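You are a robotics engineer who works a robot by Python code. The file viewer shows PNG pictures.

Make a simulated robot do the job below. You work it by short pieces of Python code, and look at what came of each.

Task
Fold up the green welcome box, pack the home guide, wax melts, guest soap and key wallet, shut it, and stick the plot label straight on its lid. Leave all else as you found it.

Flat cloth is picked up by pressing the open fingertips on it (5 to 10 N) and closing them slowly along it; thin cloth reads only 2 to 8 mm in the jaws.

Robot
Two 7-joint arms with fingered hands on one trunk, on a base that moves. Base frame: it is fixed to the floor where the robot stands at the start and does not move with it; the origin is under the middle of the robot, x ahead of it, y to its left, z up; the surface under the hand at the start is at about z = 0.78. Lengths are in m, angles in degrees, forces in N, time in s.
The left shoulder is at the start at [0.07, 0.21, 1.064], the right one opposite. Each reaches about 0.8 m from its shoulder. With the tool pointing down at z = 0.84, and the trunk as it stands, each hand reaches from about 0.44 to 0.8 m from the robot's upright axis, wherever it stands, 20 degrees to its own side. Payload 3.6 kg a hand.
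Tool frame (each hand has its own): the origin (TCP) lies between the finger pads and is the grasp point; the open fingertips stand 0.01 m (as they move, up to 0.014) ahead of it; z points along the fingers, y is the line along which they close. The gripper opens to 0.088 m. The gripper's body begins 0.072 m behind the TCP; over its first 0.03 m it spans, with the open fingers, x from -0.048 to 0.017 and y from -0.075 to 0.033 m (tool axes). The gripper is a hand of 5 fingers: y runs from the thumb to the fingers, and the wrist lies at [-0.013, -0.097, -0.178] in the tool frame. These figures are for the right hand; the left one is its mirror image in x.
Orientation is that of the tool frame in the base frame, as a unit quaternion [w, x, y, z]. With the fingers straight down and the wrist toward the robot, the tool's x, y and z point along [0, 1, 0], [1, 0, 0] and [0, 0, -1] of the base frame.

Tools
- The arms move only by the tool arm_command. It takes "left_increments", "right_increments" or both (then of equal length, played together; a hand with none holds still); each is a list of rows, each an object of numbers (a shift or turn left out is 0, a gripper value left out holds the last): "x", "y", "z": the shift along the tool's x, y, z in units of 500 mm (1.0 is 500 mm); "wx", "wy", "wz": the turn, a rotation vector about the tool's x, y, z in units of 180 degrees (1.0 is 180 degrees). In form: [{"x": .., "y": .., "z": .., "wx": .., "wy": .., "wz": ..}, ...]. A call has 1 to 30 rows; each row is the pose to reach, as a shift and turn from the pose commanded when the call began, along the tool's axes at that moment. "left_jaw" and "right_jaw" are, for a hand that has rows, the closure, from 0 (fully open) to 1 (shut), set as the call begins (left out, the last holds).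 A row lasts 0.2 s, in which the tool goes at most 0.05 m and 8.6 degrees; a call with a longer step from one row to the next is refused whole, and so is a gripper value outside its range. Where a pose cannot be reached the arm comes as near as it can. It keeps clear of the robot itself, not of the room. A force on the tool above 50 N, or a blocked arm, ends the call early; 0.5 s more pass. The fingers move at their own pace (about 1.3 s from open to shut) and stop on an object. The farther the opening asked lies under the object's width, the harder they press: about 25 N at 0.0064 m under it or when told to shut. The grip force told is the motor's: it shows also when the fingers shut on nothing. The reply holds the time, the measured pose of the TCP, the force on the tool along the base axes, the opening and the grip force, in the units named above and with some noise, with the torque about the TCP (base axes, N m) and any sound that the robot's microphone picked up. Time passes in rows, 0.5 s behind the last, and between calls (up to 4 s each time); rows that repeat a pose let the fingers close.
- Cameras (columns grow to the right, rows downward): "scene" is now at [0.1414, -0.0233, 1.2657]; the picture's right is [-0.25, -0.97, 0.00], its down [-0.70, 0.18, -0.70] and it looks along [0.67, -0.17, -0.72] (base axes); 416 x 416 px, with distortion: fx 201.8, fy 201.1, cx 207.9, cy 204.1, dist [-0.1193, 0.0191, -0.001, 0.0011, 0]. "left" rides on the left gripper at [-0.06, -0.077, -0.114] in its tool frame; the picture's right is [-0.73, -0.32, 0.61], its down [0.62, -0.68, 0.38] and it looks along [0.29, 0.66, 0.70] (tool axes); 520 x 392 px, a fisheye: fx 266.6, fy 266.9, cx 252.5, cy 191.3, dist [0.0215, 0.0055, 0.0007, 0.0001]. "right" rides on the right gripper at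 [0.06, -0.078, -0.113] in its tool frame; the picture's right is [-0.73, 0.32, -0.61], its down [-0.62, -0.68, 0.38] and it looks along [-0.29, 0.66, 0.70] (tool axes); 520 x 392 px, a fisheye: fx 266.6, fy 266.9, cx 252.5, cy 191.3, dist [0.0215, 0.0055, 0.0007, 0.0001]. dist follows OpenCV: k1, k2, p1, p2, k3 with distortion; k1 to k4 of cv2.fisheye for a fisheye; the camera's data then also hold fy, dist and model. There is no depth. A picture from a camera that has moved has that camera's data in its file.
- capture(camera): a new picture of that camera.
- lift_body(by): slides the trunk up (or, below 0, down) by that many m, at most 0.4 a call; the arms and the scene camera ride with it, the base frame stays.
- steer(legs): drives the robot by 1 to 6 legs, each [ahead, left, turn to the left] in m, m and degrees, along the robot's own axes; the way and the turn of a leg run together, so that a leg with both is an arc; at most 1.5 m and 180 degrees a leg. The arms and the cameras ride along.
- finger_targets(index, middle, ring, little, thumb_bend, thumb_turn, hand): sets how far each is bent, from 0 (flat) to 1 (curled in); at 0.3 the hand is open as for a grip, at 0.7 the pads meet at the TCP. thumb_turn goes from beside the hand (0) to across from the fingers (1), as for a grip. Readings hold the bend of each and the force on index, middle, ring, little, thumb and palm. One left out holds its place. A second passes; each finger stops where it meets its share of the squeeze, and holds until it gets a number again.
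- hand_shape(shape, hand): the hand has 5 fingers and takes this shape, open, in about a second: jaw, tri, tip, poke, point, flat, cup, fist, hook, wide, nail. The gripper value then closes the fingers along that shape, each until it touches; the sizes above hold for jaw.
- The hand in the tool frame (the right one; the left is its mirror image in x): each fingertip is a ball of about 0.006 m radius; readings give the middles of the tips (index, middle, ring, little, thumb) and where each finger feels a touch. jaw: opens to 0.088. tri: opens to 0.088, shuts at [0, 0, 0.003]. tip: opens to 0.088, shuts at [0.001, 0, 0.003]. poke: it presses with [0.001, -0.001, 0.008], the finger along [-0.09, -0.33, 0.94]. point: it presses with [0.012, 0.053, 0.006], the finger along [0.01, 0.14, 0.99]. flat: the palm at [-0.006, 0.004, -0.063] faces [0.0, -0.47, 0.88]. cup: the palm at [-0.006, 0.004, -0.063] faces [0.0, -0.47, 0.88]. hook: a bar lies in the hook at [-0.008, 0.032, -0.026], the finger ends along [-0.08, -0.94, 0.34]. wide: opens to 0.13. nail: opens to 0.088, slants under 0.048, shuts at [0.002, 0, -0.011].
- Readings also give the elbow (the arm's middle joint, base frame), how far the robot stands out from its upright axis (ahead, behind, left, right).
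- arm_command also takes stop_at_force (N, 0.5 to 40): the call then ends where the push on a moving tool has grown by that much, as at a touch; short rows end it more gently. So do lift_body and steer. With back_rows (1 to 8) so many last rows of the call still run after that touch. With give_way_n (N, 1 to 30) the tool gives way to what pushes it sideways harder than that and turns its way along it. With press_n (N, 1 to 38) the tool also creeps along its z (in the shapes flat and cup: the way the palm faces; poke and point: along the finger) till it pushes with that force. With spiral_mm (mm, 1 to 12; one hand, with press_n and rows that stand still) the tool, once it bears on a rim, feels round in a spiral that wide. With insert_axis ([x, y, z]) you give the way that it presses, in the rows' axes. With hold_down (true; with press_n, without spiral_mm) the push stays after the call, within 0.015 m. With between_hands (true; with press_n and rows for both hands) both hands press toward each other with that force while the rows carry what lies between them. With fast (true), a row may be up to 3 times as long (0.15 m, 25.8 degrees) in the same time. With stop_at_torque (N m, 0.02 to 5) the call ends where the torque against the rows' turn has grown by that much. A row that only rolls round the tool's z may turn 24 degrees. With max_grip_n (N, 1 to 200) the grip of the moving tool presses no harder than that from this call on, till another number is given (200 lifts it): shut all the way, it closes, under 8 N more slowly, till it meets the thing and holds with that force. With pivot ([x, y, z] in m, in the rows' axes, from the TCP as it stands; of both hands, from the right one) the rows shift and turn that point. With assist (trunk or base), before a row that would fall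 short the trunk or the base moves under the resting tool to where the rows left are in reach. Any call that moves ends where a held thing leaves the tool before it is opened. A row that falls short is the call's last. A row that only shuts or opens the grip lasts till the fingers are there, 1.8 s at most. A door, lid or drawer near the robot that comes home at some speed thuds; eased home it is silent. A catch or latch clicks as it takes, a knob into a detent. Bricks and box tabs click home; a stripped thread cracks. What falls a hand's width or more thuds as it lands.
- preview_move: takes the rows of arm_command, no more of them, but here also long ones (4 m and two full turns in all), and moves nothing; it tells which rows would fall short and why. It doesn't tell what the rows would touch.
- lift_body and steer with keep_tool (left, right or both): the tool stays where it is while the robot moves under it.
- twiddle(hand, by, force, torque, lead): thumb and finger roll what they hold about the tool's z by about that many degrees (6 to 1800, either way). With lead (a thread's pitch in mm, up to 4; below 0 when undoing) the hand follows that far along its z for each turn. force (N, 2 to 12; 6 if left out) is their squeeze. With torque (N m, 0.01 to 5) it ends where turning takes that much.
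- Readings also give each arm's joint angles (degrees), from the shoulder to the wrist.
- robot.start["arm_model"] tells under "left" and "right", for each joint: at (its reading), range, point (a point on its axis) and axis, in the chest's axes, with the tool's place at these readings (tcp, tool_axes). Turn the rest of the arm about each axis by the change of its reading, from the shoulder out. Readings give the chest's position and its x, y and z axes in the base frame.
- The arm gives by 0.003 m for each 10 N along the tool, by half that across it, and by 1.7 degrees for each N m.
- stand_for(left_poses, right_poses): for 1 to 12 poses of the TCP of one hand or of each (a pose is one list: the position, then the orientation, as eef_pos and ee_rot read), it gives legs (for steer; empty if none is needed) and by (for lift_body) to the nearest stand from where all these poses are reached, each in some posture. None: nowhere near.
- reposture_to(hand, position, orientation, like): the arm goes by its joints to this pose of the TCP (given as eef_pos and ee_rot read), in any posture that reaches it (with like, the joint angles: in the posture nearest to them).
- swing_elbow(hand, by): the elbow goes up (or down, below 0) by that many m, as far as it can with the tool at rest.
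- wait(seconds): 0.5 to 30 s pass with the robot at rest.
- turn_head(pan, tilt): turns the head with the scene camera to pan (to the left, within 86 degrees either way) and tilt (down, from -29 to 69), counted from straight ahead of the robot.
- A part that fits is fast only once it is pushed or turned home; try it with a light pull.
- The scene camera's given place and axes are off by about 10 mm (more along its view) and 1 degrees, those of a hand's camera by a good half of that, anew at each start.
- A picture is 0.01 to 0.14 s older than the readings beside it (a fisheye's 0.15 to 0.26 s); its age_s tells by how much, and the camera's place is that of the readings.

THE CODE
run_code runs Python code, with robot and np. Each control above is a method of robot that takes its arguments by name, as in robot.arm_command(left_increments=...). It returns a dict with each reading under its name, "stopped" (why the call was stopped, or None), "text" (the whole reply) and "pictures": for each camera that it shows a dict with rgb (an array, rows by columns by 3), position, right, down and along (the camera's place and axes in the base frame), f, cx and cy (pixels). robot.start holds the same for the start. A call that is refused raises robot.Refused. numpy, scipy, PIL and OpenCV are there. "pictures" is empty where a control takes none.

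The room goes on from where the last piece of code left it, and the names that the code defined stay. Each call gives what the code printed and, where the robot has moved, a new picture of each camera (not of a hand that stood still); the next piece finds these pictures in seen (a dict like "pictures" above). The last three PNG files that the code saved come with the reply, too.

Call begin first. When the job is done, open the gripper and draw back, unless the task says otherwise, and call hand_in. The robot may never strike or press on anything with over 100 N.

Request:
begin()

```text
The code runs in /workdir/runs/start0.
clock: 0.0
left_eef_pos: [0.4977, 0.1382, 0.9495]
left_ee_rot: [0.0, 0.707, 0.707, 0.0]
left_ft_force: [0.6, -0.4, -0.2]
left_wrist_torque: [-0.01, 0.01, 0.01]
left_finger_gap: 0.0878
left_grip_force: 0.0
left_shape: jaw
left_bend: [0.3, 0.3, 0.3, 0.3, 0.3, 0.97]
left_finger forces: [0.0, 0.0, 0.0, 0.0, 0.1, 0.0]
left_fingertips: [[-0.0054, 0.0494, 0.0016], [0.0096, 0.0502, 0.0029], [0.0225, 0.0501, -0.0005], [0.0359, 0.0477, -0.0163], [-0.0008, -0.0504, 0.0016]]
left_joint angles: [104.0, 48.9, -93.4, 122.3, 65.7, -80.9, 75.8]
left_elbow: [0.2885, 0.4227, 1.1162]
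right_eef_pos: [0.4516, -0.3009, 1.0547]
right_ee_rot: [0.0, 0.707, 0.707, -0.001]
right_ft_force: [-0.8, 0.2, -0.7]
right_wrist_torque: [-0.02, -0.01, -0.01]
right_finger_gap: 0.0876
right_grip_force: 0.1
right_shape: jaw
right_bend: [0.3, 0.3, 0.3, 0.3, 0.3, 0.97]
right_finger forces: [0.0, 0.1, 0.0, 0.0, 0.0, 0.0]
right_fingertips: [[0.005, 0.0495, 0.0013], [-0.0096, 0.0506, 0.0037], [-0.0235, 0.0503, -0.0002], [-0.0363, 0.0471, -0.0163], [-0.0002, -0.0501, 0.0012]]
right_joint angles: [138.7, 74.8, -110.0, 121.2, 88.0, -81.0, 46.1]
right_elbow: [0.1498, -0.4996, 1.1395]
trunk travel left (down, up): [-0.6, 0.34]
robot x, y, heading: [0.0003, 0.0013, 0.1]
stands out: [0.562, 0.267, 0.485, 0.569]
chest position: [0.0029, -0.0002, 1.0637]
chest axes: [[1.0, 0.0, -0.0023], [0.0, 1.0, 0.0005], [0.0023, -0.0005, 1.0]]
head pan, tilt: [-14.3, 45.7]
at 0 s; pictures: scene, right, left
```

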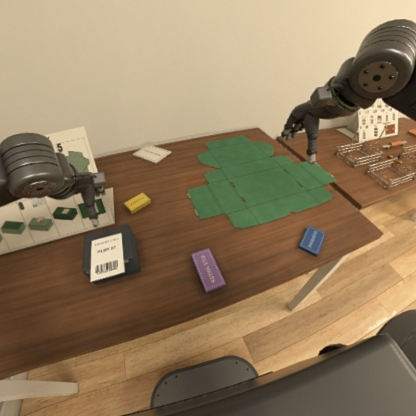

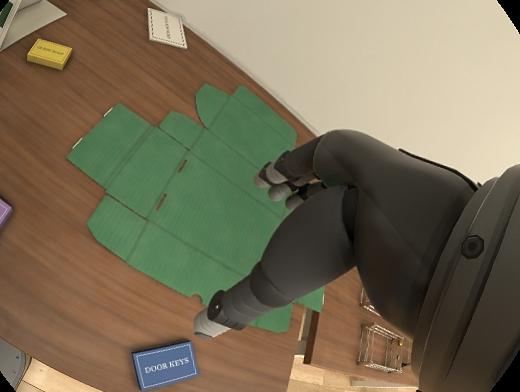

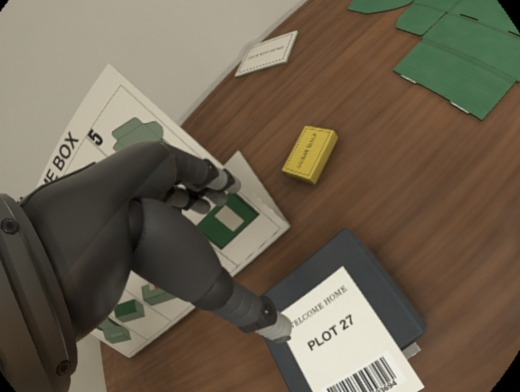

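```python
import numpy as np, cv2, os, time
from PIL import Image
print(os.getcwd())
print(robot.start.keys())
for k,v in robot.start['pictures'].items():
    print(k, {kk:(vv if kk!='rgb' else vv.shape) for kk,vv in v.items()})
print(robot.start['arm_model'])
print([m for m in dir(robot) if not m.startswith('_')])
def up(img,s=3,name='a.png'):
    Image.fromarray(img).resize((int(img.shape[1]*s),int(img.shape[0]*s)),Image.LANCZOS).save(name)
up(robot.start['pictures']['scene']['rgb'],3,'s.png')
up(robot.start['pictures']['left']['rgb'],2.5,'l.png')
up(robot.start['pictures']['right']['rgb'],2.5,'r.png')
```

```text
/workdir/runs/start0
dict_keys(['stopped', 'text', 'clock', 'left_eef_pos', 'left_ee_rot', 'left_ft_force', 'left_wrist_torque', 'left_finger_gap', 'left_grip_force', 'left_shape', 'left_bend', 'left_finger forces', 'left_fingertips', 'left_joint angles', 'left_elbow', 'right_eef_pos', 'right_ee_rot', 'right_ft_force', 'right_wrist_torque', 'right_finger_gap', 'right_grip_force', 'right_shape', 'right_bend', 'right_finger forces', 'right_fingertips', 'right_joint angles', 'right_elbow', 'trunk travel left (down, up)', 'robot x, y, heading', 'stands out', 'chest position', 'chest axes', 'head pan, tilt', 'pictures', 'arm_model'])
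scene {'position': array([ 0.1414, -0.0233,  1.2657]), 'right': array([-2.478e-01, -9.688e-01,  1.000e-04]), 'down': array([-0.6952,  0.1778, -0.6965]), 'along': array([ 0.6747, -0.1726, -0.7176]), 'f': 201.8, 'cx': 207.9, 'cy': 204.1, 'fy': 201.1, 'dist': array([-0.1193,  0.0191, -0.001 ,  0.0011,  0.    ]), 'model': 'radial', 'age_s': 0.123, 'rgb': (416, 416, 3)}
right {'position': array([ 0.3752, -0.2399,  1.1689]), 'right': array([ 0.3225, -0.7272,  0.6059]), 'down': array([-0.6822, -0.6223, -0.3838]), 'along': array([ 0.6562, -0.2896, -0.6968]), 'f': 266.6, 'cx': 252.5, 'cy': 191.3, 'fy': 266.9, 'dist': array([0.0215, 0.0055, 0.0007, 0.0001]), 'model': 'fisheye', 'age_s': 0.227, 'rgb': (392, 520, 3)}
left {'position': array([0.421 , 0.0793, 1.0623]), 'right': array([-0.3227, -0.7257, -0.6077]), 'down': array([-0.6824,  0.6233, -0.382 ]), 'along': array([ 0.656 ,  0.2914, -0.6963]), 'f': 266.6, 'cx': 252.5, 'cy': 191.3, 'fy': 266.9, 'dist': array([0.0215, 0.0055, 0.0007, 0.0001]), 'model': 'fisheye', 'age_s': 0.205, 'rgb': (392, 520, 3)}
{'left': {'at': [103.95, 48.91, -93.42, 122.27, 65.74, -80.92, 75.78], 'range': [[-66.0, 170.0], [-23.0, 147.0], [-147.0, 147.0], [2.0, 144.0], [-164.0, 164.0], [-81.0, 81.0], [-172.0, 172.0]], 'point': [[0.0675, 0.1429, 0.0002], [0.0675, 0.2109, 0.0002], [0.1262, 0.2802, 0.0149], [0.2847, 0.423, 0.0528], [0.3389, 0.3421, 0.0606], [0.3961, 0.1526, 0.0648], [0.4294, 0.1526, 0.021]], 'axis': [[0.0, -1.0, 0.0005], [-0.2434, 0.0005, 0.9699], [-0.6375, -0.7538, -0.1595], [0.1993, 0.0387, -0.9792], [-0.2889, 0.9571, -0.0209], [-0.7718, -0.2458, -0.5864], [-0.6049, -0.0003, 0.7963]], 'slides': [False, False, False, False, False, False, False], 'tcp': [0.4937, 0.1401, -0.1127], 'tool_axes': [[-0.0003, 1.0, 0.0002], [1.0, 0.0003, 0.0039], [0.0039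, 0.0002, -1.0]]}, 'right': {'at': [138.7, 74.79, -109.99, 121.25, 88.04, -80.96, 46.1], 'range': [[-66.0, 170.0], [-23.0, 147.0], [-147.0, 147.0], [2.0, 144.0], [-164.0, 164.0], [-81.0, 81.0], [-172.0, 172.0]], 'point': [[0.0675, -0.1418, 0.0004], [0.0675, -0.2097, 0.0004], [0.0834, -0.2985, 0.0186], [0.1453, -0.4985, 0.0745], [0.2222, -0.4525, 0.1132], [0.3491, -0.3116, 0.1703], [0.3824, -0.3116, 0.1265]], 'axis': [[0.0, -1.0, 0.0005], [0.7529, -0.0003, -0.6582], [0.1727, -0.9649, 0.1981], [-0.4904, 0.0901, 0.8668], [0.6407, 0.7115, 0.2885], [0.5737, -0.6934, 0.4361], [0.6046, -0.0007, -0.7965]], 'slides': [False, False, False, False, False, False, False], 'tcp': [0.4466, -0.2991, -0.0071], 'tool_axes': [[0.0003, 1.0, -0.0006], [1.0, -0.0003, 0.0035], [0.0035, -0.0006, -1.0]]}}
['Refused', 'start']
at 0 s; pictures: s.png, l.png, r.png
```

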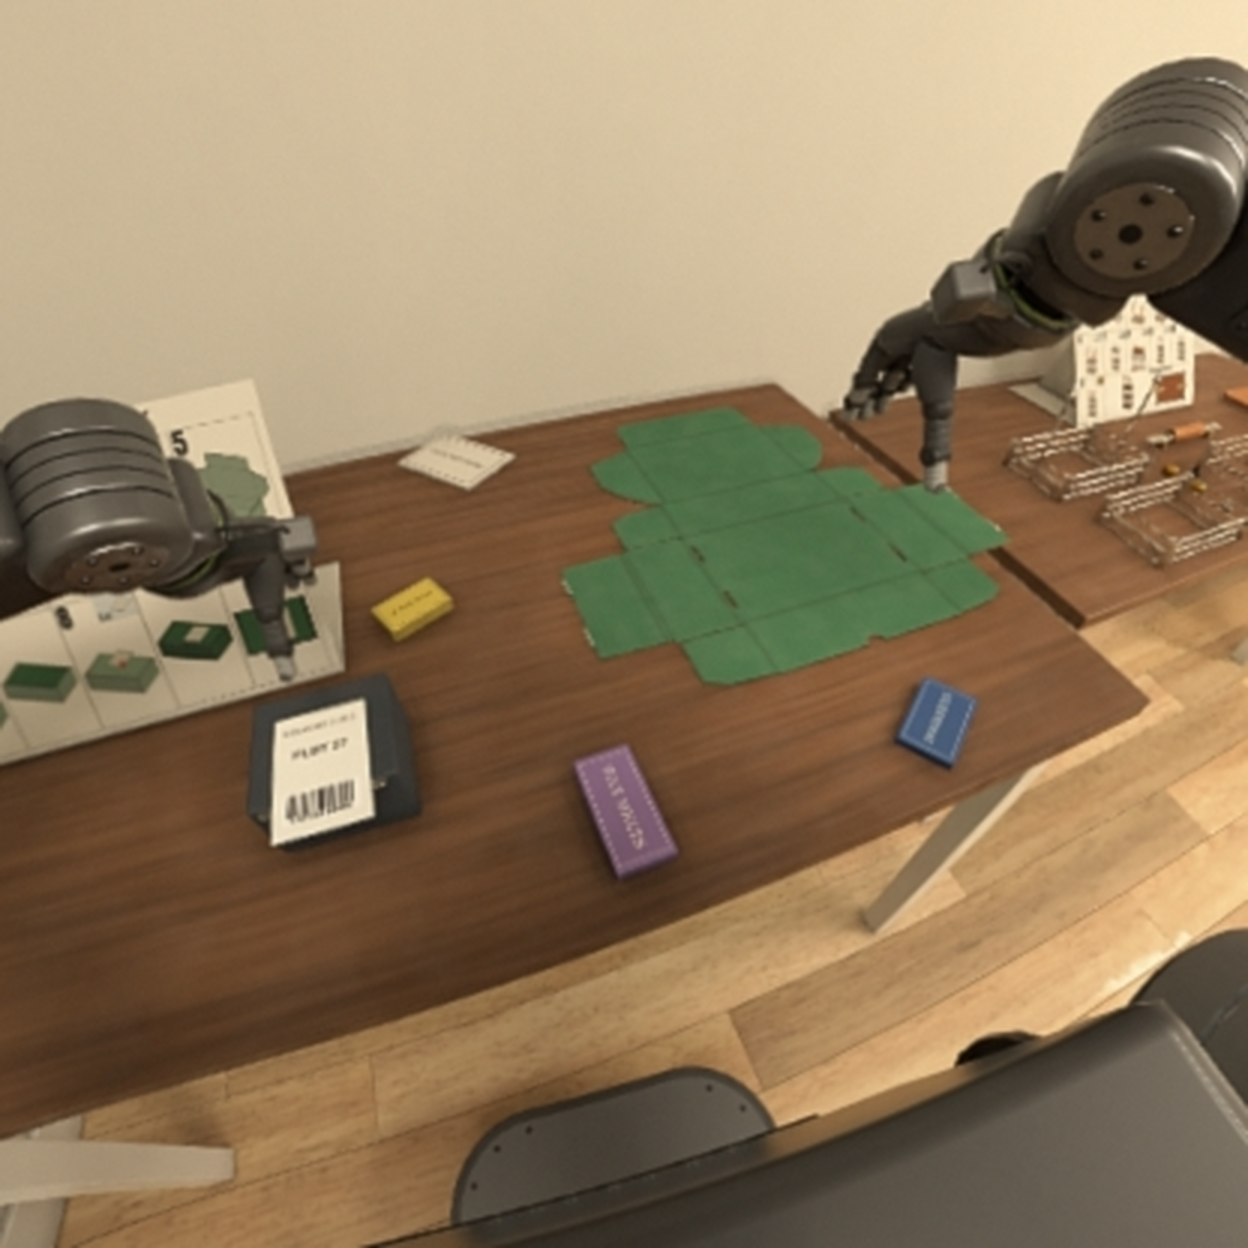

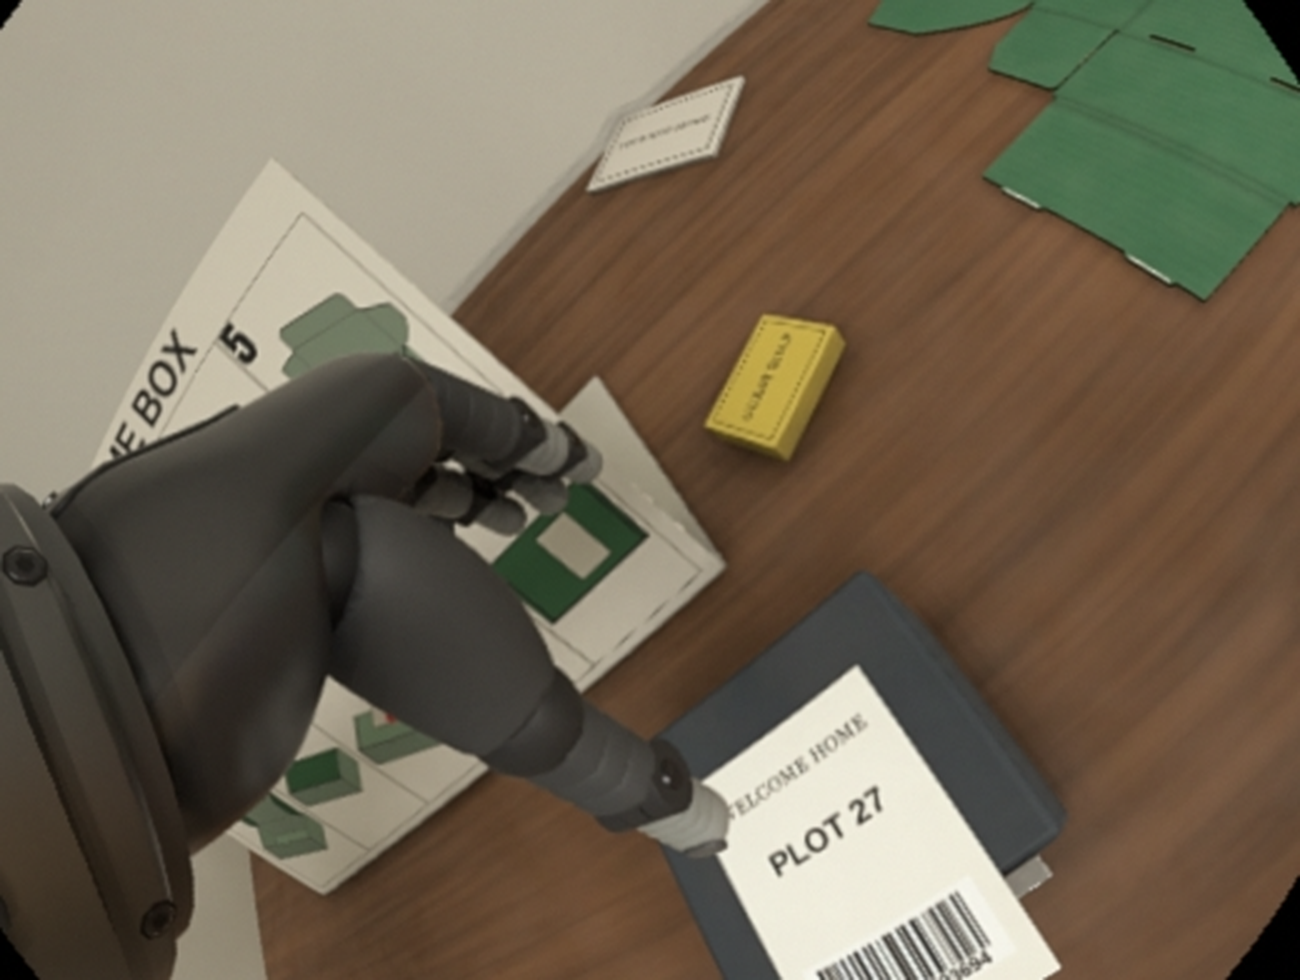

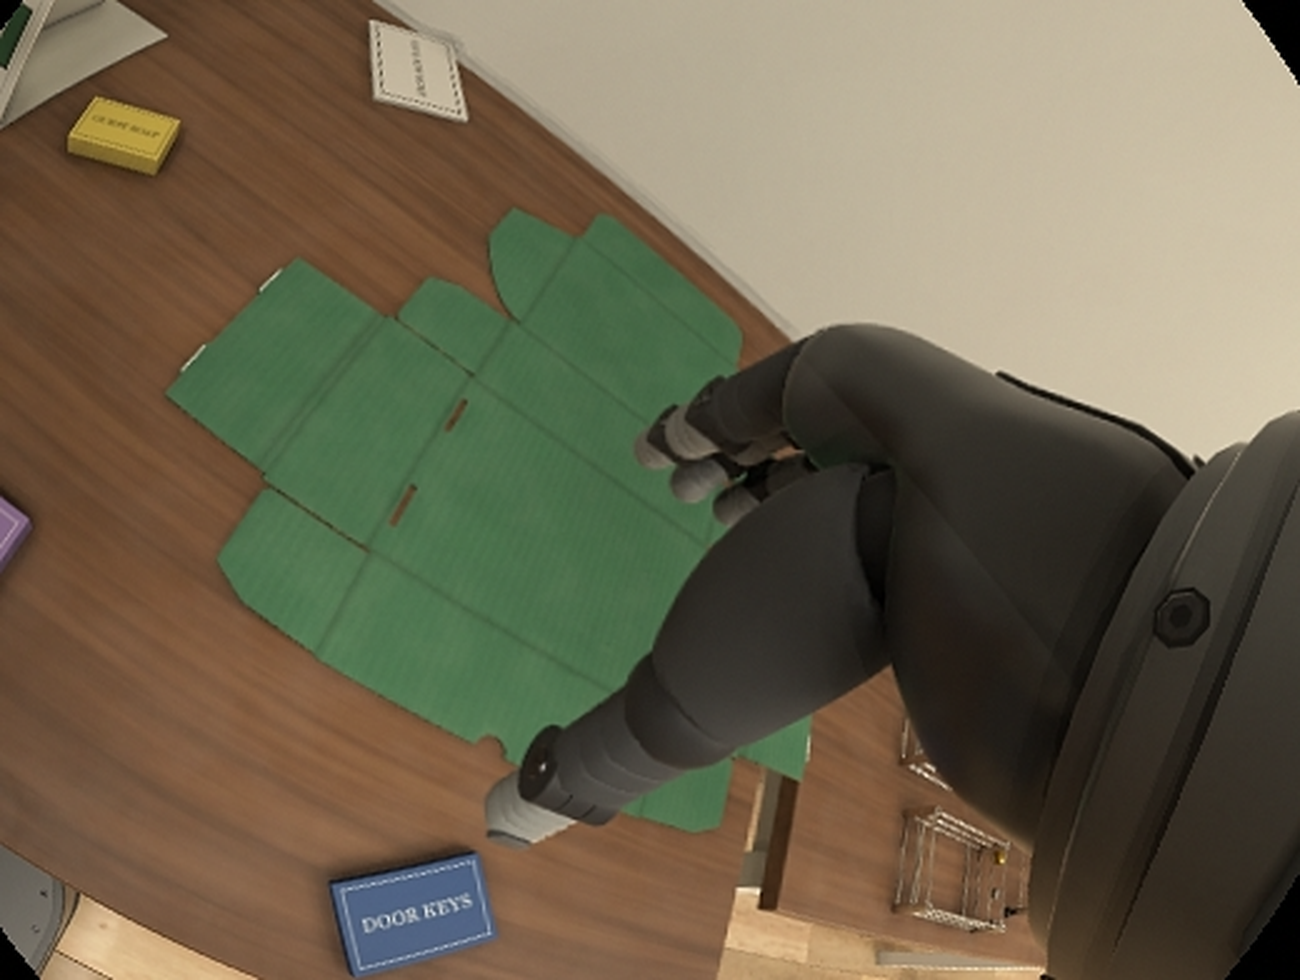

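```python
lib = r'''
import numpy as np, cv2, os, time
from PIL import Image, ImageDraw
from scipy.spatial.transform import Rotation as Rot, Slerp
np.set_printoptions(precision=4, suppress=True, linewidth=150)
def q2R(q): return Rot.from_quat([q[1],q[2],q[3],q[0]]).as_matrix()
def R2q(R):
    q=Rot.from_matrix(R).as_quat(); return [float(q[3]),float(q[0]),float(q[1]),float(q[2])]
def rx(d): return Rot.from_euler('x',d,degrees=True).as_matrix()
def ry(d): return Rot.from_euler('y',d,degrees=True).as_matrix()
def rz(d): return Rot.from_euler('z',d,degrees=True).as_matrix()
RD=np.array([[0,1,0],[1,0,0],[0,0,-1.]])
A=lambda *a: np.array(a,float)
def unit(v): v=np.array(v,float); return v/np.linalg.norm(v)
def up(img,s=3,name='a.png'):
    Image.fromarray(img).resize((int(img.shape[1]*s),int(img.shape[0]*s)),Image.LANCZOS).save(name)
def crop(img,x0,y0,x1,y1,s=5,name='c.png',grid=0):
    im=Image.fromarray(img[y0:y1,x0:x1]).resize((int((x1-x0)*s),int((y1-y0)*s)),Image.BICUBIC)
    if grid:
        d=ImageDraw.Draw(im)
        for x in range((x0//grid+1)*grid,x1,grid):
            d.line([((x-x0+.5)*s,0),((x-x0+.5)*s,8)],fill=(255,0,0)); d.text(((x-x0+.5)*s+2,8),str(x),fill=(255,0,0))
        for y in range((y0//grid+1)*grid,y1,grid):
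            d.line([(0,(y-y0+.5)*s),(8,(y-y0+.5)*s)],fill=(255,0,0)); d.text((10,(y-y0+.5)*s-4),str(y),fill=(255,0,0))
    im.save(name)
def camR(p): return np.stack([p['right'],p['down'],p['along']],1)
def Kof(p): return np.array([[p['f'],0,p['cx']],[0,p['fy'],p['cy']],[0,0,1.]])
def ray(p,uv):
    uv=np.array(uv,float).reshape(-1,1,2)
    if p['model']=='fisheye':
        xd=(uv[:,0,0]-p['cx'])/p['f']; yd=(uv[:,0,1]-p['cy'])/p['fy']; rd=np.hypot(xd,yd)+1e-12
        k=p['dist']; th=rd.copy()
        for i in range(15): th=rd/(1+k[0]*th**2+k[1]*th**4+k[2]*th**6+k[3]*th**8)
        d=np.stack([np.sin(th)*xd/rd,np.sin(th)*yd/rd,np.cos(th)],1)
    else:
        n=cv2.undistortPointsIter(uv,Kof(p),np.array(p['dist']),None,None,(cv2.TERM_CRITERIA_COUNT|cv2.TERM_CRITERIA_EPS,100,1e-9))[:,0]
        d=np.c_[n,np.ones(len(n))]; d/=np.linalg.norm(d,axis=1)[:,None]
    return d@camR(p).T
def onz(p,uv,z):
    d=ray(p,uv); t=(z-p['position'][2])/d[:,2]
    return (p['position']+d*t[:,None]).squeeze()
def proj(p,X):
    X=np.array(X,float).reshape(-1,3); c=(X-p['position'])@camR(p)
    k=p['dist']
    if p['model']=='fisheye':
        r=np.hypot(c[:,0],c[:,1])+1e-12; th=np.arctan2(r,c[:,2])
        td=th*(1+k[0]*th**2+k[1]*th**4+k[2]*th**6+k[3]*th**8)
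        x=td*c[:,0]/r; y=td*c[:,1]/r
    else:
        zz=np.where(c[:,2]>1e-3,c[:,2],1e-3)
        a=c[:,0]/zz; b=c[:,1]/zz; r2=a*a+b*b; g=1+k[0]*r2+k[1]*r2*r2+k[4]*r2**3
        x=a*g+2*k[2]*a*b+k[3]*(r2+2*a*a); y=b*g+k[2]*(r2+2*b*b)+2*k[3]*a*b
    return np.stack([x*p['f']+p['cx'],y*p['fy']+p['cy']],1)
def tri(obs):
    M=np.zeros((3,3)); b=np.zeros(3); L=[]
    for p,uv in obs:
        d=ray(p,uv)[0]; P=np.eye(3)-np.outer(d,d); M+=P; b+=P@p['position']; L.append((P,p['position']))
    X=np.linalg.solve(M,b)
    return X,[float(np.linalg.norm(P@(X-o))) for P,o in L]
def ortho(p,x0,x1,y0,y1,z,res=0.001,name=None,grid=0.05):
    # top view: up = +x, left = +y
    xs=np.arange(x1,x0,-res); ys=np.arange(y1,y0,-res)
    X,Y=np.meshgrid(xs,ys,indexing='ij')
    uv=proj(p,np.stack([X.ravel(),Y.ravel(),np.full(X.size,z)],1)).astype(np.float32)
    im=cv2.remap(p['rgb'],uv[:,0].reshape(X.shape),uv[:,1].reshape(X.shape),cv2.INTER_CUBIC)
    if name:
        I=Image.fromarray(im); d=ImageDraw.Draw(I,'RGBA')
        if grid:
            for x in np.arange(np.ceil(x0/grid)*grid,x1,grid):
                r=(x1-x)/res; d.line([(0,r),(I.size[0],r)],fill=(255,255,0,70)); d.text((2,r-11),'%.3f'%x,fill=(255,255,0,255))
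            for y in np.arange(np.ceil(y0/grid)*grid,y1,grid):
                c=(y1-y)/res; d.line([(c,0),(c,I.size[1])],fill=(255,255,0,70)); d.text((c+2,2),'%.3f'%y,fill=(255,255,0,255))
        I.save(name)
    return im
def view(p,look,upv=(0,0,1),fov=50,n=1000,name='v.png',asp=1.0):
    # virtual pinhole view from the camera's place
    a=unit(np.array(look)-p['position']); r=unit(np.cross(a,upv)); dn=np.cross(a,r)
    f=n/2/np.tan(np.radians(fov/2)); m=int(n*asp)
    U,V=np.meshgrid(np.arange(n)-n/2,np.arange(m)-m/2)
    D=a[None]+U.reshape(-1,1)/f*r[None]+V.reshape(-1,1)/f*dn[None]
    uv=proj(p,p['position']+D).astype(np.float32)
    im=cv2.remap(p['rgb'],uv[:,0].reshape(U.shape),uv[:,1].reshape(U.shape),cv2.INTER_CUBIC)
    if name: Image.fromarray(im).save(name)
    return dict(rgb=im,position=p['position'],right=r,down=dn,along=a,f=f,fy=f,cx=n/2,cy=m/2,dist=np.zeros(5),model='radial')
'''
open('lib1.py','w').write(lib); exec(lib)
P0=robot.start['pictures']
ortho(P0['scene'],0.25,1.05,-0.7,0.6,0.78,0.001,'o1.png')
ortho(P0['right'],0.3,1.0,-0.65,0.1,0.78,0.0007,'o2.png')
print(robot.start['text'])
```

```text
clock: 0.0
left_eef_pos: [0.4977, 0.1382, 0.9495]
left_ee_rot: [0.0, 0.707, 0.707, 0.0]
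left_ft_force: [0.6, -0.4, -0.2]
left_wrist_torque: [-0.01, 0.01, 0.01]
left_finger_gap: 0.0878
left_grip_force: 0.0
left_shape: jaw
left_bend: [0.3, 0.3, 0.3, 0.3, 0.3, 0.97]
left_finger forces: [0.0, 0.0, 0.0, 0.0, 0.1, 0.0]
left_fingertips: [[-0.0054, 0.0494, 0.0016], [0.0096, 0.0502, 0.0029], [0.0225, 0.0501, -0.0005], [0.0359, 0.0477, -0.0163], [-0.0008, -0.0504, 0.0016]]
left_joint angles: [104.0, 48.9, -93.4, 122.3, 65.7, -80.9, 75.8]
left_elbow: [0.2885, 0.4227, 1.1162]
right_eef_pos: [0.4516, -0.3009, 1.0547]
right_ee_rot: [0.0, 0.707, 0.707, -0.001]
right_ft_force: [-0.8, 0.2, -0.7]
right_wrist_torque: [-0.02, -0.01, -0.01]
right_finger_gap: 0.0876
right_grip_force: 0.1
right_shape: jaw
right_bend: [0.3, 0.3, 0.3, 0.3, 0.3, 0.97]
right_finger forces: [0.0, 0.1, 0.0, 0.0, 0.0, 0.0]
right_fingertips: [[0.005, 0.0495, 0.0013], [-0.0096, 0.0506, 0.0037], [-0.0235, 0.0503, -0.0002], [-0.0363, 0.0471, -0.0163], [-0.0002, -0.0501, 0.0012]]
right_joint angles: [138.7, 74.8, -110.0, 121.2, 88.0, -81.0, 46.1]
right_elbow: [0.1498, -0.4996, 1.1395]
trunk travel left (down, up): [-0.6, 0.34]
robot x, y, heading: [0.0003, 0.0013, 0.1]
stands out: [0.562, 0.267, 0.485, 0.569]
chest position: [0.0029, -0.0002, 1.0637]
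chest axes: [[1.0, 0.0, -0.0023], [0.0, 1.0, 0.0005], [0.0023, -0.0005, 1.0]]
head pan, tilt: [-14.3, 45.7]
at 0 s; pictures: o1.png, o2.png
```

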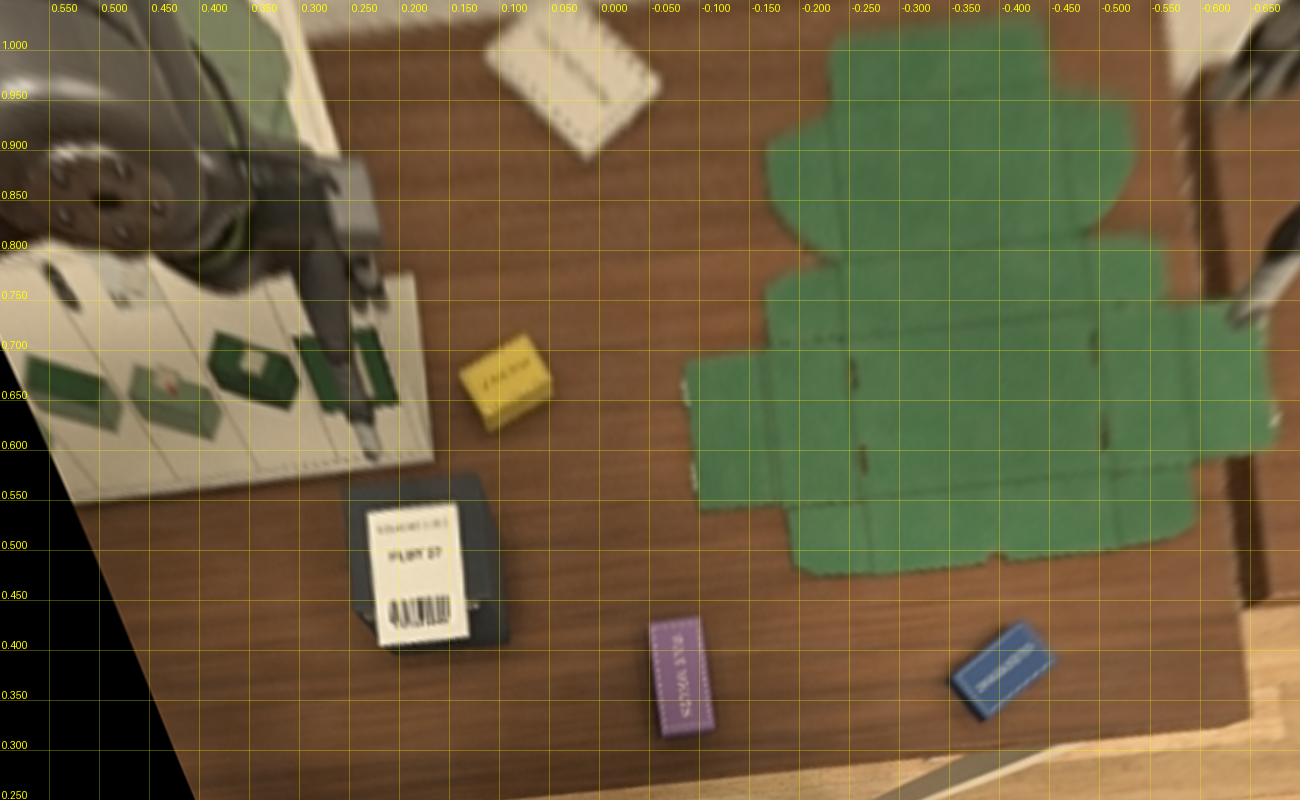

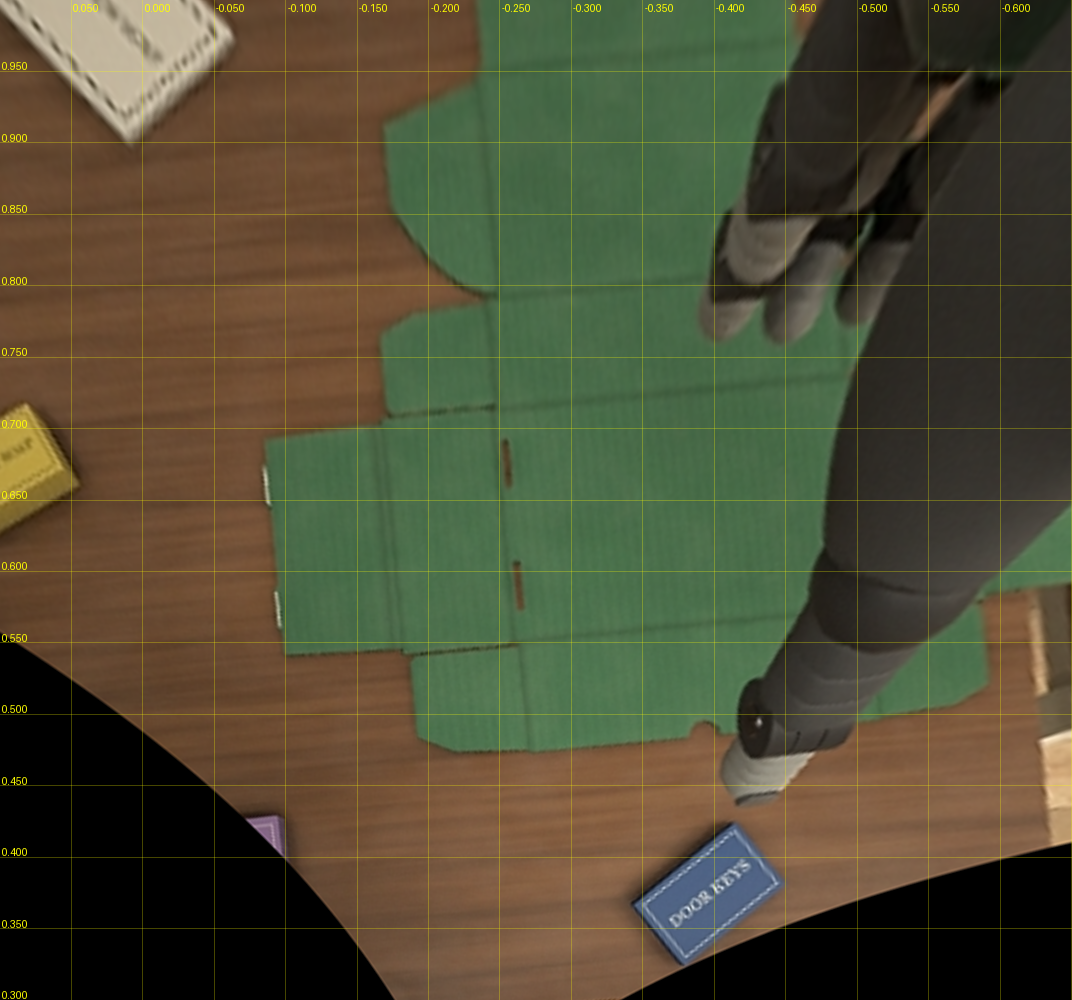

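```python
lib2 = r'''
class S: pass
if 'st' not in globals():
    st=S(); st.r=robot.start; st.cmd={}
    for h in ('left','right'): st.cmd[h]=(np.array(robot.start[h+'_eef_pos'],float),q2R(robot.start[h+'_ee_rot']))
def meas(h,r=None):
    r=r or st.r
    return np.array(r[h+'_eef_pos'],float),q2R(r[h+'_ee_rot'])
def sync(h=None):
    for k in ([h] if h else ['left','right']): st.cmd[k]=meas(k)
def tips(h,r=None):
    r=r or st.r; p,R=meas(h,r); return p+np.array(r[h+'_fingertips'])@R.T
def extra(r):
    out=[]
    for l in r['text'].split('\n'):
        k=l.split(':')[0]
        if k.startswith('left_') or k.startswith('right_') or k in ('clock','trunk travel left (down, up)','robot x, y, heading','stands out','chest position','chest axes','head pan, tilt'): continue
        if l.strip().startswith('at ') and 'pictures' in l: continue
        out.append(l)
    return ' | '.join(o for o in out if o.strip())
def rep(r,hs=('left','right'),tag=''):
    e=extra(r)
    for h in hs:
        p,R=meas(h,r)
        print(tag,h[0].upper(),p,'F',r[h+'_ft_force'],'gap',r[h+'_finger_gap'],'ff',r[h+'_finger forces'])
    if e or r.get('stopped'): print('   >>',r.get('stopped'),e)
def call(name,quiet=False,resync=False,**kw):
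    r=getattr(robot,name)(**kw)
    if 'left_eef_pos' in r: st.r=r
    if resync: sync()
    if not quiet:
        e=extra(r)
        if e or r.get('stopped'): print(name,'>>',r.get('stopped'),e)
    return r
def ang(Ra,Rb): return np.degrees(np.linalg.norm(Rot.from_matrix(Ra.T@Rb).as_rotvec()))
def interp(a,b,n):
    (p0,R0),(p1,R1)=a,b; rv=Rot.from_matrix(R0.T@R1).as_rotvec()
    return [(p0+(p1-p0)*t,R0@Rot.from_rotvec(rv*t).as_matrix()) for t in np.arange(1,n+1)/n]
def nsteps(a,b,ds,da): return max(1,int(np.ceil(np.linalg.norm(a[0]-b[0])/ds-1e-9)),int(np.ceil(ang(a[1],b[1])/da-1e-9)))
def torows(h,poses,base=None):
    p0,R0=base or st.cmd[h]; rows=[]
    for p,R in poses:
        d=R0.T@(p-p0)/0.5; w=Rot.from_matrix(R0.T@R).as_rotvec()/np.pi
        rows.append(dict(x=float(d[0]),y=float(d[1]),z=float(d[2]),wx=float(w[0]),wy=float(w[1]),wz=float(w[2])))
    return rows
def play(paths,jaw=None,quiet=False,**kw):
    # paths: {hand:[poses]} equal length
    n=len(next(iter(paths.values()))); r=None
    for i in range(0,n,30):
        args=dict(kw)
        for h,ps in paths.items():
            args[h+'_increments']=torows(h,ps[i:i+30])
            if jaw and h in jaw and i==0: args[h+'_jaw']=float(jaw[h])
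        r=robot.arm_command(**args); st.r=r; bad=False
        for h,ps in paths.items():
            last=ps[i:i+30][-1]; m=meas(h)
            F=np.linalg.norm(r[h+'_ft_force'])
            if r['stopped'] or 'press_n' in kw or 'give_way_n' in kw or np.linalg.norm(m[0]-last[0])>0.004+0.0004*F or ang(m[1],last[1])>2+0.3*F:
                if not r['stopped'] and 'press_n' not in kw and 'give_way_n' not in kw:
                    print('   !! off',h,m[0]-last[0],round(ang(m[1],last[1]),1)); bad=True
                st.cmd[h]=m
            else: st.cmd[h]=last
        if r['stopped'] or bad: break
    st.ok=not(r['stopped'] or bad)
    if not quiet or not st.ok: rep(r,list(paths.keys()))
    return r
def path(h,wps,ds=0.03,da=6,start=None):
    cur=start or st.cmd[h]; out=[]
    for w in wps:
        w=(np.array(w[0],float) if w[0] is not None else cur[0], w[1] if w[1] is not None else cur[1])
        out+=interp(cur,w,nsteps(cur,w,ds,da)); cur=w
    return out
def mv(h,p=None,R=None,jaw=None,ds=0.03,da=6,hold=0,**kw):
    ps=path(h,[(p,R)],ds,da); ps+= [ps[-1]]*hold
    return play({h:ps},jaw=None if jaw is None else {h:jaw},**kw)
def mvs(h,wps,jaw=None,ds=0.03,da=6,hold=0,**kw):
    ps=path(h,wps,ds,da); ps+= [ps[-1]]*hold
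    return play({h:ps},jaw=None if jaw is None else {h:jaw},**kw)
def rel(h,d,**kw): return mv(h,st.cmd[h][0]+np.array(d,float),**kw)
def mv2(L,Rr,jaw=None,ds=0.03,da=6,hold=0,**kw):
    T={'left':L,'right':Rr}; T={h:(np.array(w[0],float) if w[0] is not None else st.cmd[h][0], w[1] if w[1] is not None else st.cmd[h][1]) for h,w in T.items()}
    n=max(nsteps(st.cmd[h],T[h],ds,da) for h in T)
    return play({h:interp(st.cmd[h],T[h],n)+[T[h]]*hold for h in T},jaw=jaw,**kw)
def prev(h,wps):
    r=robot.preview_move(**{h+'_increments':torows(h,[(np.array(p,float),R) for p,R in wps])}); return extra(r)
def cap(c):
    r=robot.capture(camera=c); return r['pictures'][c]
def grip(h,j,n=1,**kw): return play({h:[st.cmd[h]]*n},jaw={h:j},**kw)
'''
open('lib2.py','w').write(lib2); exec(lib2)
print(prev('left',[([0.45,0.10,1.10],RD)]))
r=mv('left',[0.47,0.12,1.10],RD)
r=call('turn_head',pan=25,tilt=35)
print(r['text'])
```

```text
every row is in reach | left fingertips at the last pose, as now bent (base frame): [[0.498, 0.096, 1.098], [0.499, 0.11, 1.097], [0.499, 0.124, 1.1], [0.497, 0.137, 1.116], [0.399, 0.101, 1.099]]
 L [0.4708 0.1196 1.0976] F [1.2, -0.2, 0.1] gap 0.0878 ff [0.0, 0.0, 0.0, 0.0, 0.0, 0.0]
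   >> None left joints allow a turn about the tool's z of: [100.0, -60.0]
clock: 3.3
left_eef_pos: [0.4711, 0.1199, 1.0979]
left_ee_rot: [-0.001, 0.707, 0.707, 0.0]
left_ft_force: [0.4, 0.0, -0.7]
left_wrist_torque: [0.02, -0.02, -0.03]
left_finger_gap: 0.0878
left_grip_force: 0.1
left_shape: jaw
left_bend: [0.3, 0.3, 0.3, 0.3, 0.3, 0.97]
left_finger forces: [0.0, 0.1, 0.0, 0.0, 0.1, 0.0]
left_fingertips: [[-0.0054, 0.0494, 0.0016], [0.0096, 0.0502, 0.0029], [0.0225, 0.0501, -0.0005], [0.0359, 0.0477, -0.0163], [-0.0008, -0.0504, 0.0016]]
left_joint angles: [145.0, 39.8, -113.8, 113.4, 98.2, -73.8, 69.5]
left_elbow: [0.2238, 0.387, 1.2673]
right_eef_pos: [0.4518, -0.3013, 1.0549]
right_ee_rot: [-0.001, 0.707, 0.707, 0.0]
right_ft_force: [-0.1, -0.1, 0.0]
right_wrist_torque: [0.0, 0.01, 0.03]
right_finger_gap: 0.0876
right_grip_force: 0.1
right_shape: jaw
right_bend: [0.3, 0.3, 0.3, 0.3, 0.3, 0.97]
right_finger forces: [0.0, 0.0, 0.0, 0.0, 0.0, 0.0]
right_fingertips: [[0.005, 0.0495, 0.0013], [-0.0096, 0.0506, 0.0037], [-0.0235, 0.0503, -0.0002], [-0.0363, 0.0471, -0.0163], [-0.0002, -0.0501, 0.0012]]
right_joint angles: [138.7, 74.7, -110.0, 121.1, 88.1, -81.0, 46.0]
right_elbow: [0.1498, -0.4996, 1.1395]
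trunk travel left (down, up): [-0.6, 0.34]
robot x, y, heading: [0.0003, 0.0013, 0.1]
stands out: [0.534, 0.267, 0.457, 0.569]
chest position: [0.0027, -0.0003, 1.0635]
chest axes: [[1.0, 0.0, -0.0021], [0.0, 1.0, 0.0006], [0.0021, -0.0006, 1.0]]
head pan, tilt: [25.0, 35.0]
at 3 s; pictures: scene, left
```

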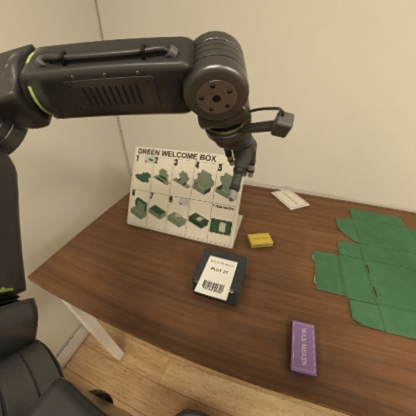

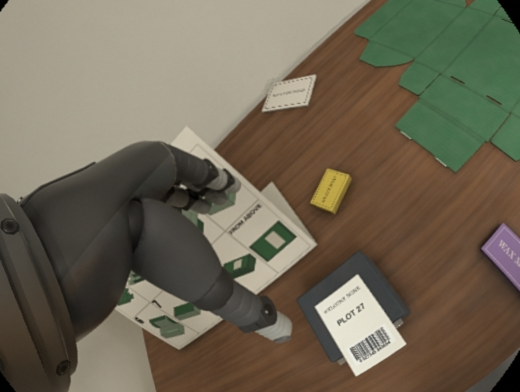

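```python
ps=seen['scene']; pl=seen['left']
print(tri([(ps,(242.5,157)),(pl,(187,127))]))
print(tri([(P0['scene'],(84,126.5)),(P0['left'],(108.5,63)),(pl,(187,127))]))
print(tri([(P0['scene'],(114.5,223)),(P0['left'],(289.5,226.5)),(pl,(316,244))]))
print(onz(ps,(127,224),0.78))
crop(ps['rgb'],115,135,255,260,8,'c.png')
```

```text
(array([0.8431, 0.2217, 0.9959]), [0.005233122885681645, 0.005233122885681804])
(array([0.7384, 0.1822, 1.0407]), [0.003781005584545501, 0.001549030796170427, 0.002540142906946051])
(array([0.6111, 0.1776, 0.7572]), [0.002348676988610036, 0.0015895996598232834, 0.0009371555682670362])
[0.5394 0.5737 0.78  ]
at 3 s; pictures: c.png
```

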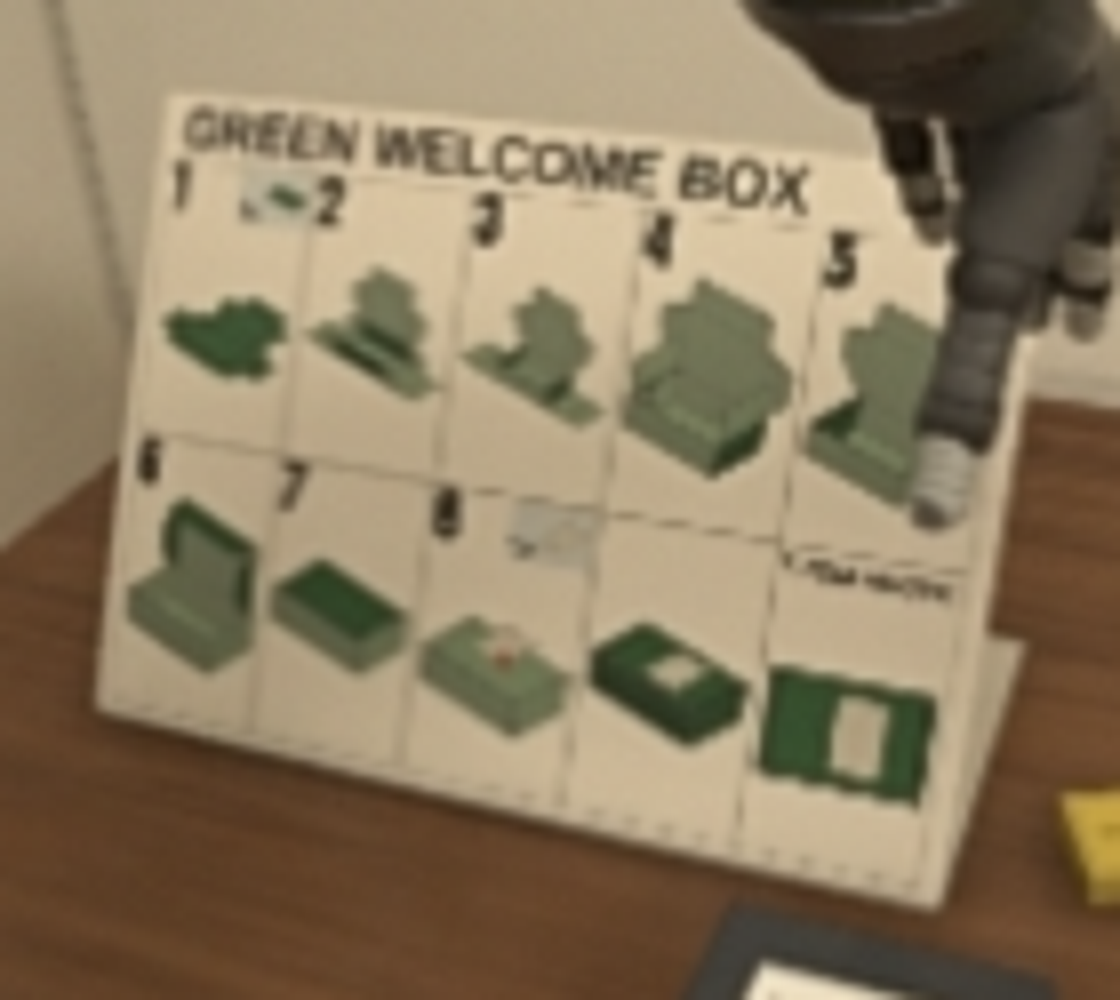

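```python
R1=rz(10)@ry(-35)@RD
print(R1)
print(prev('left',[([0.52,0.37,1.0],R1)]))
r=mv('left',[0.52,0.37,1.0],R1,hold=2)
p=cap('left')
v=view(p,[0.645,0.38,0.90],fov=85,n=1400,asp=0.8)
```

```text
[[-0.1736  0.8067  0.5649]
 [ 0.9848  0.1422  0.0996]
 [ 0.      0.5736 -0.8192]]
every row is in reach | left fingertips at the last pose, as now bent (base frame): [[0.561, 0.374, 1.027], [0.56, 0.388, 1.027], [0.556, 0.401, 1.029], [0.543, 0.412, 1.041], [0.48, 0.364, 0.971]]
 L [0.52   0.3705 0.9991] F [-0.1, 0.0, 0.0] gap 0.0878 ff [0.0, 0.1, 0.1, 0.0, 0.0, 0.1]
   >> None left joints allow a turn about the tool's z of: [160.0, -30.0]
at 7 s; pictures: scene, left, v.png
```

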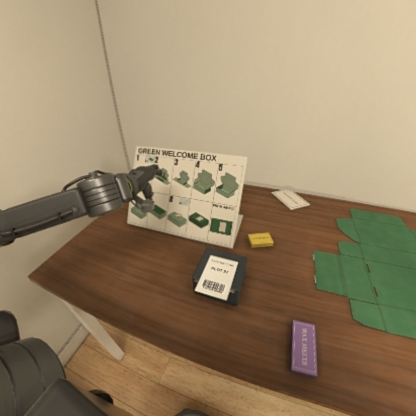

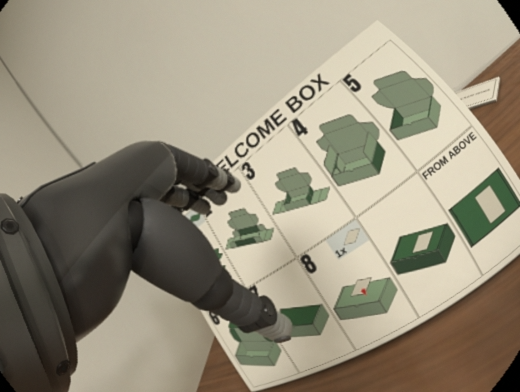

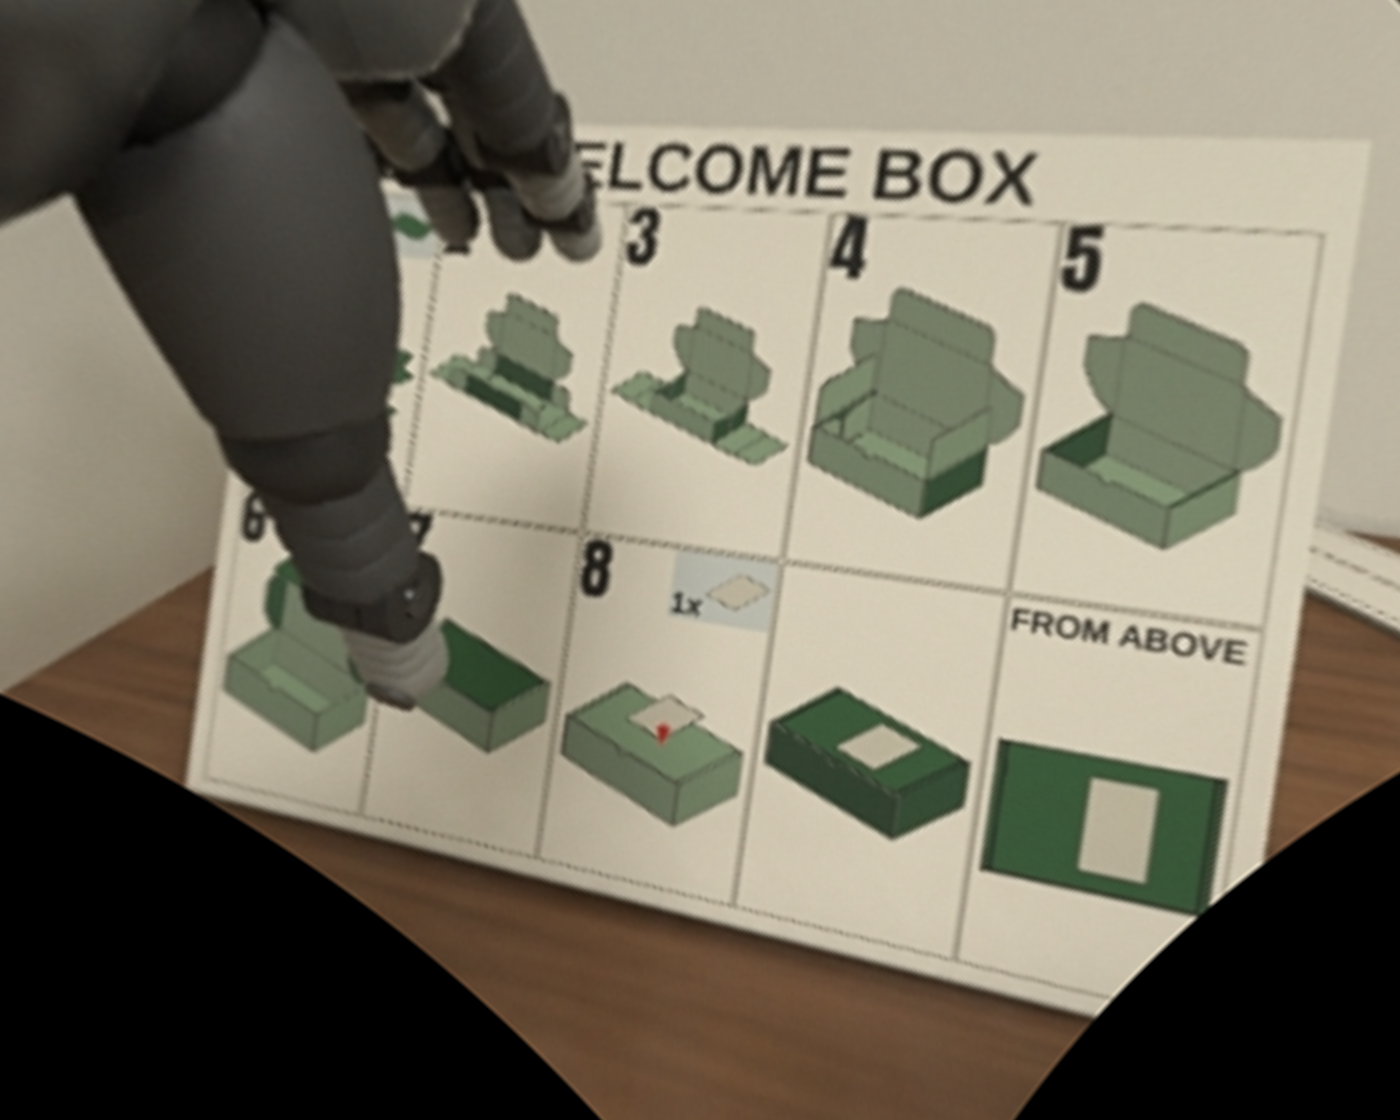

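```python
sheetpics=[p]
r=mv('left',[0.51,0.54,1.0],rz(15)@ry(-35)@RD,hold=2)
p=cap('left'); sheetpics.append(p)
v=view(p,[0.62,0.47,0.90],fov=70,n=1300,asp=1.0,name='v1.png')
r=mv('left',[0.555,0.29,0.94],rz(10)@ry(-30)@RD,hold=2)
p=cap('left'); sheetpics.append(p)
v=view(p,[0.64,0.27,0.84],fov=70,n=1300,asp=0.9,name='v2.png')
```

```text
L [0.5097 0.5424 1.0014] F [-0.1, -0.2, -0.1] gap 0.0878 ff [0.1, 0.0, 0.1, 0.0, 0.0, 0.0]
   >> None left joints allow a turn about the tool's z of: [110.0, -60.0]
 L [0.5545 0.2914 0.9416] F [1.5, 0.3, 0.4] gap 0.0878 ff [0.0, 0.1, 0.0, 0.0, 0.0, 0.1]
   >> None left joints allow a turn about the tool's z of: [50.0, -80.0]
at 11 s; pictures: scene, left, v1.png, v2.png
```

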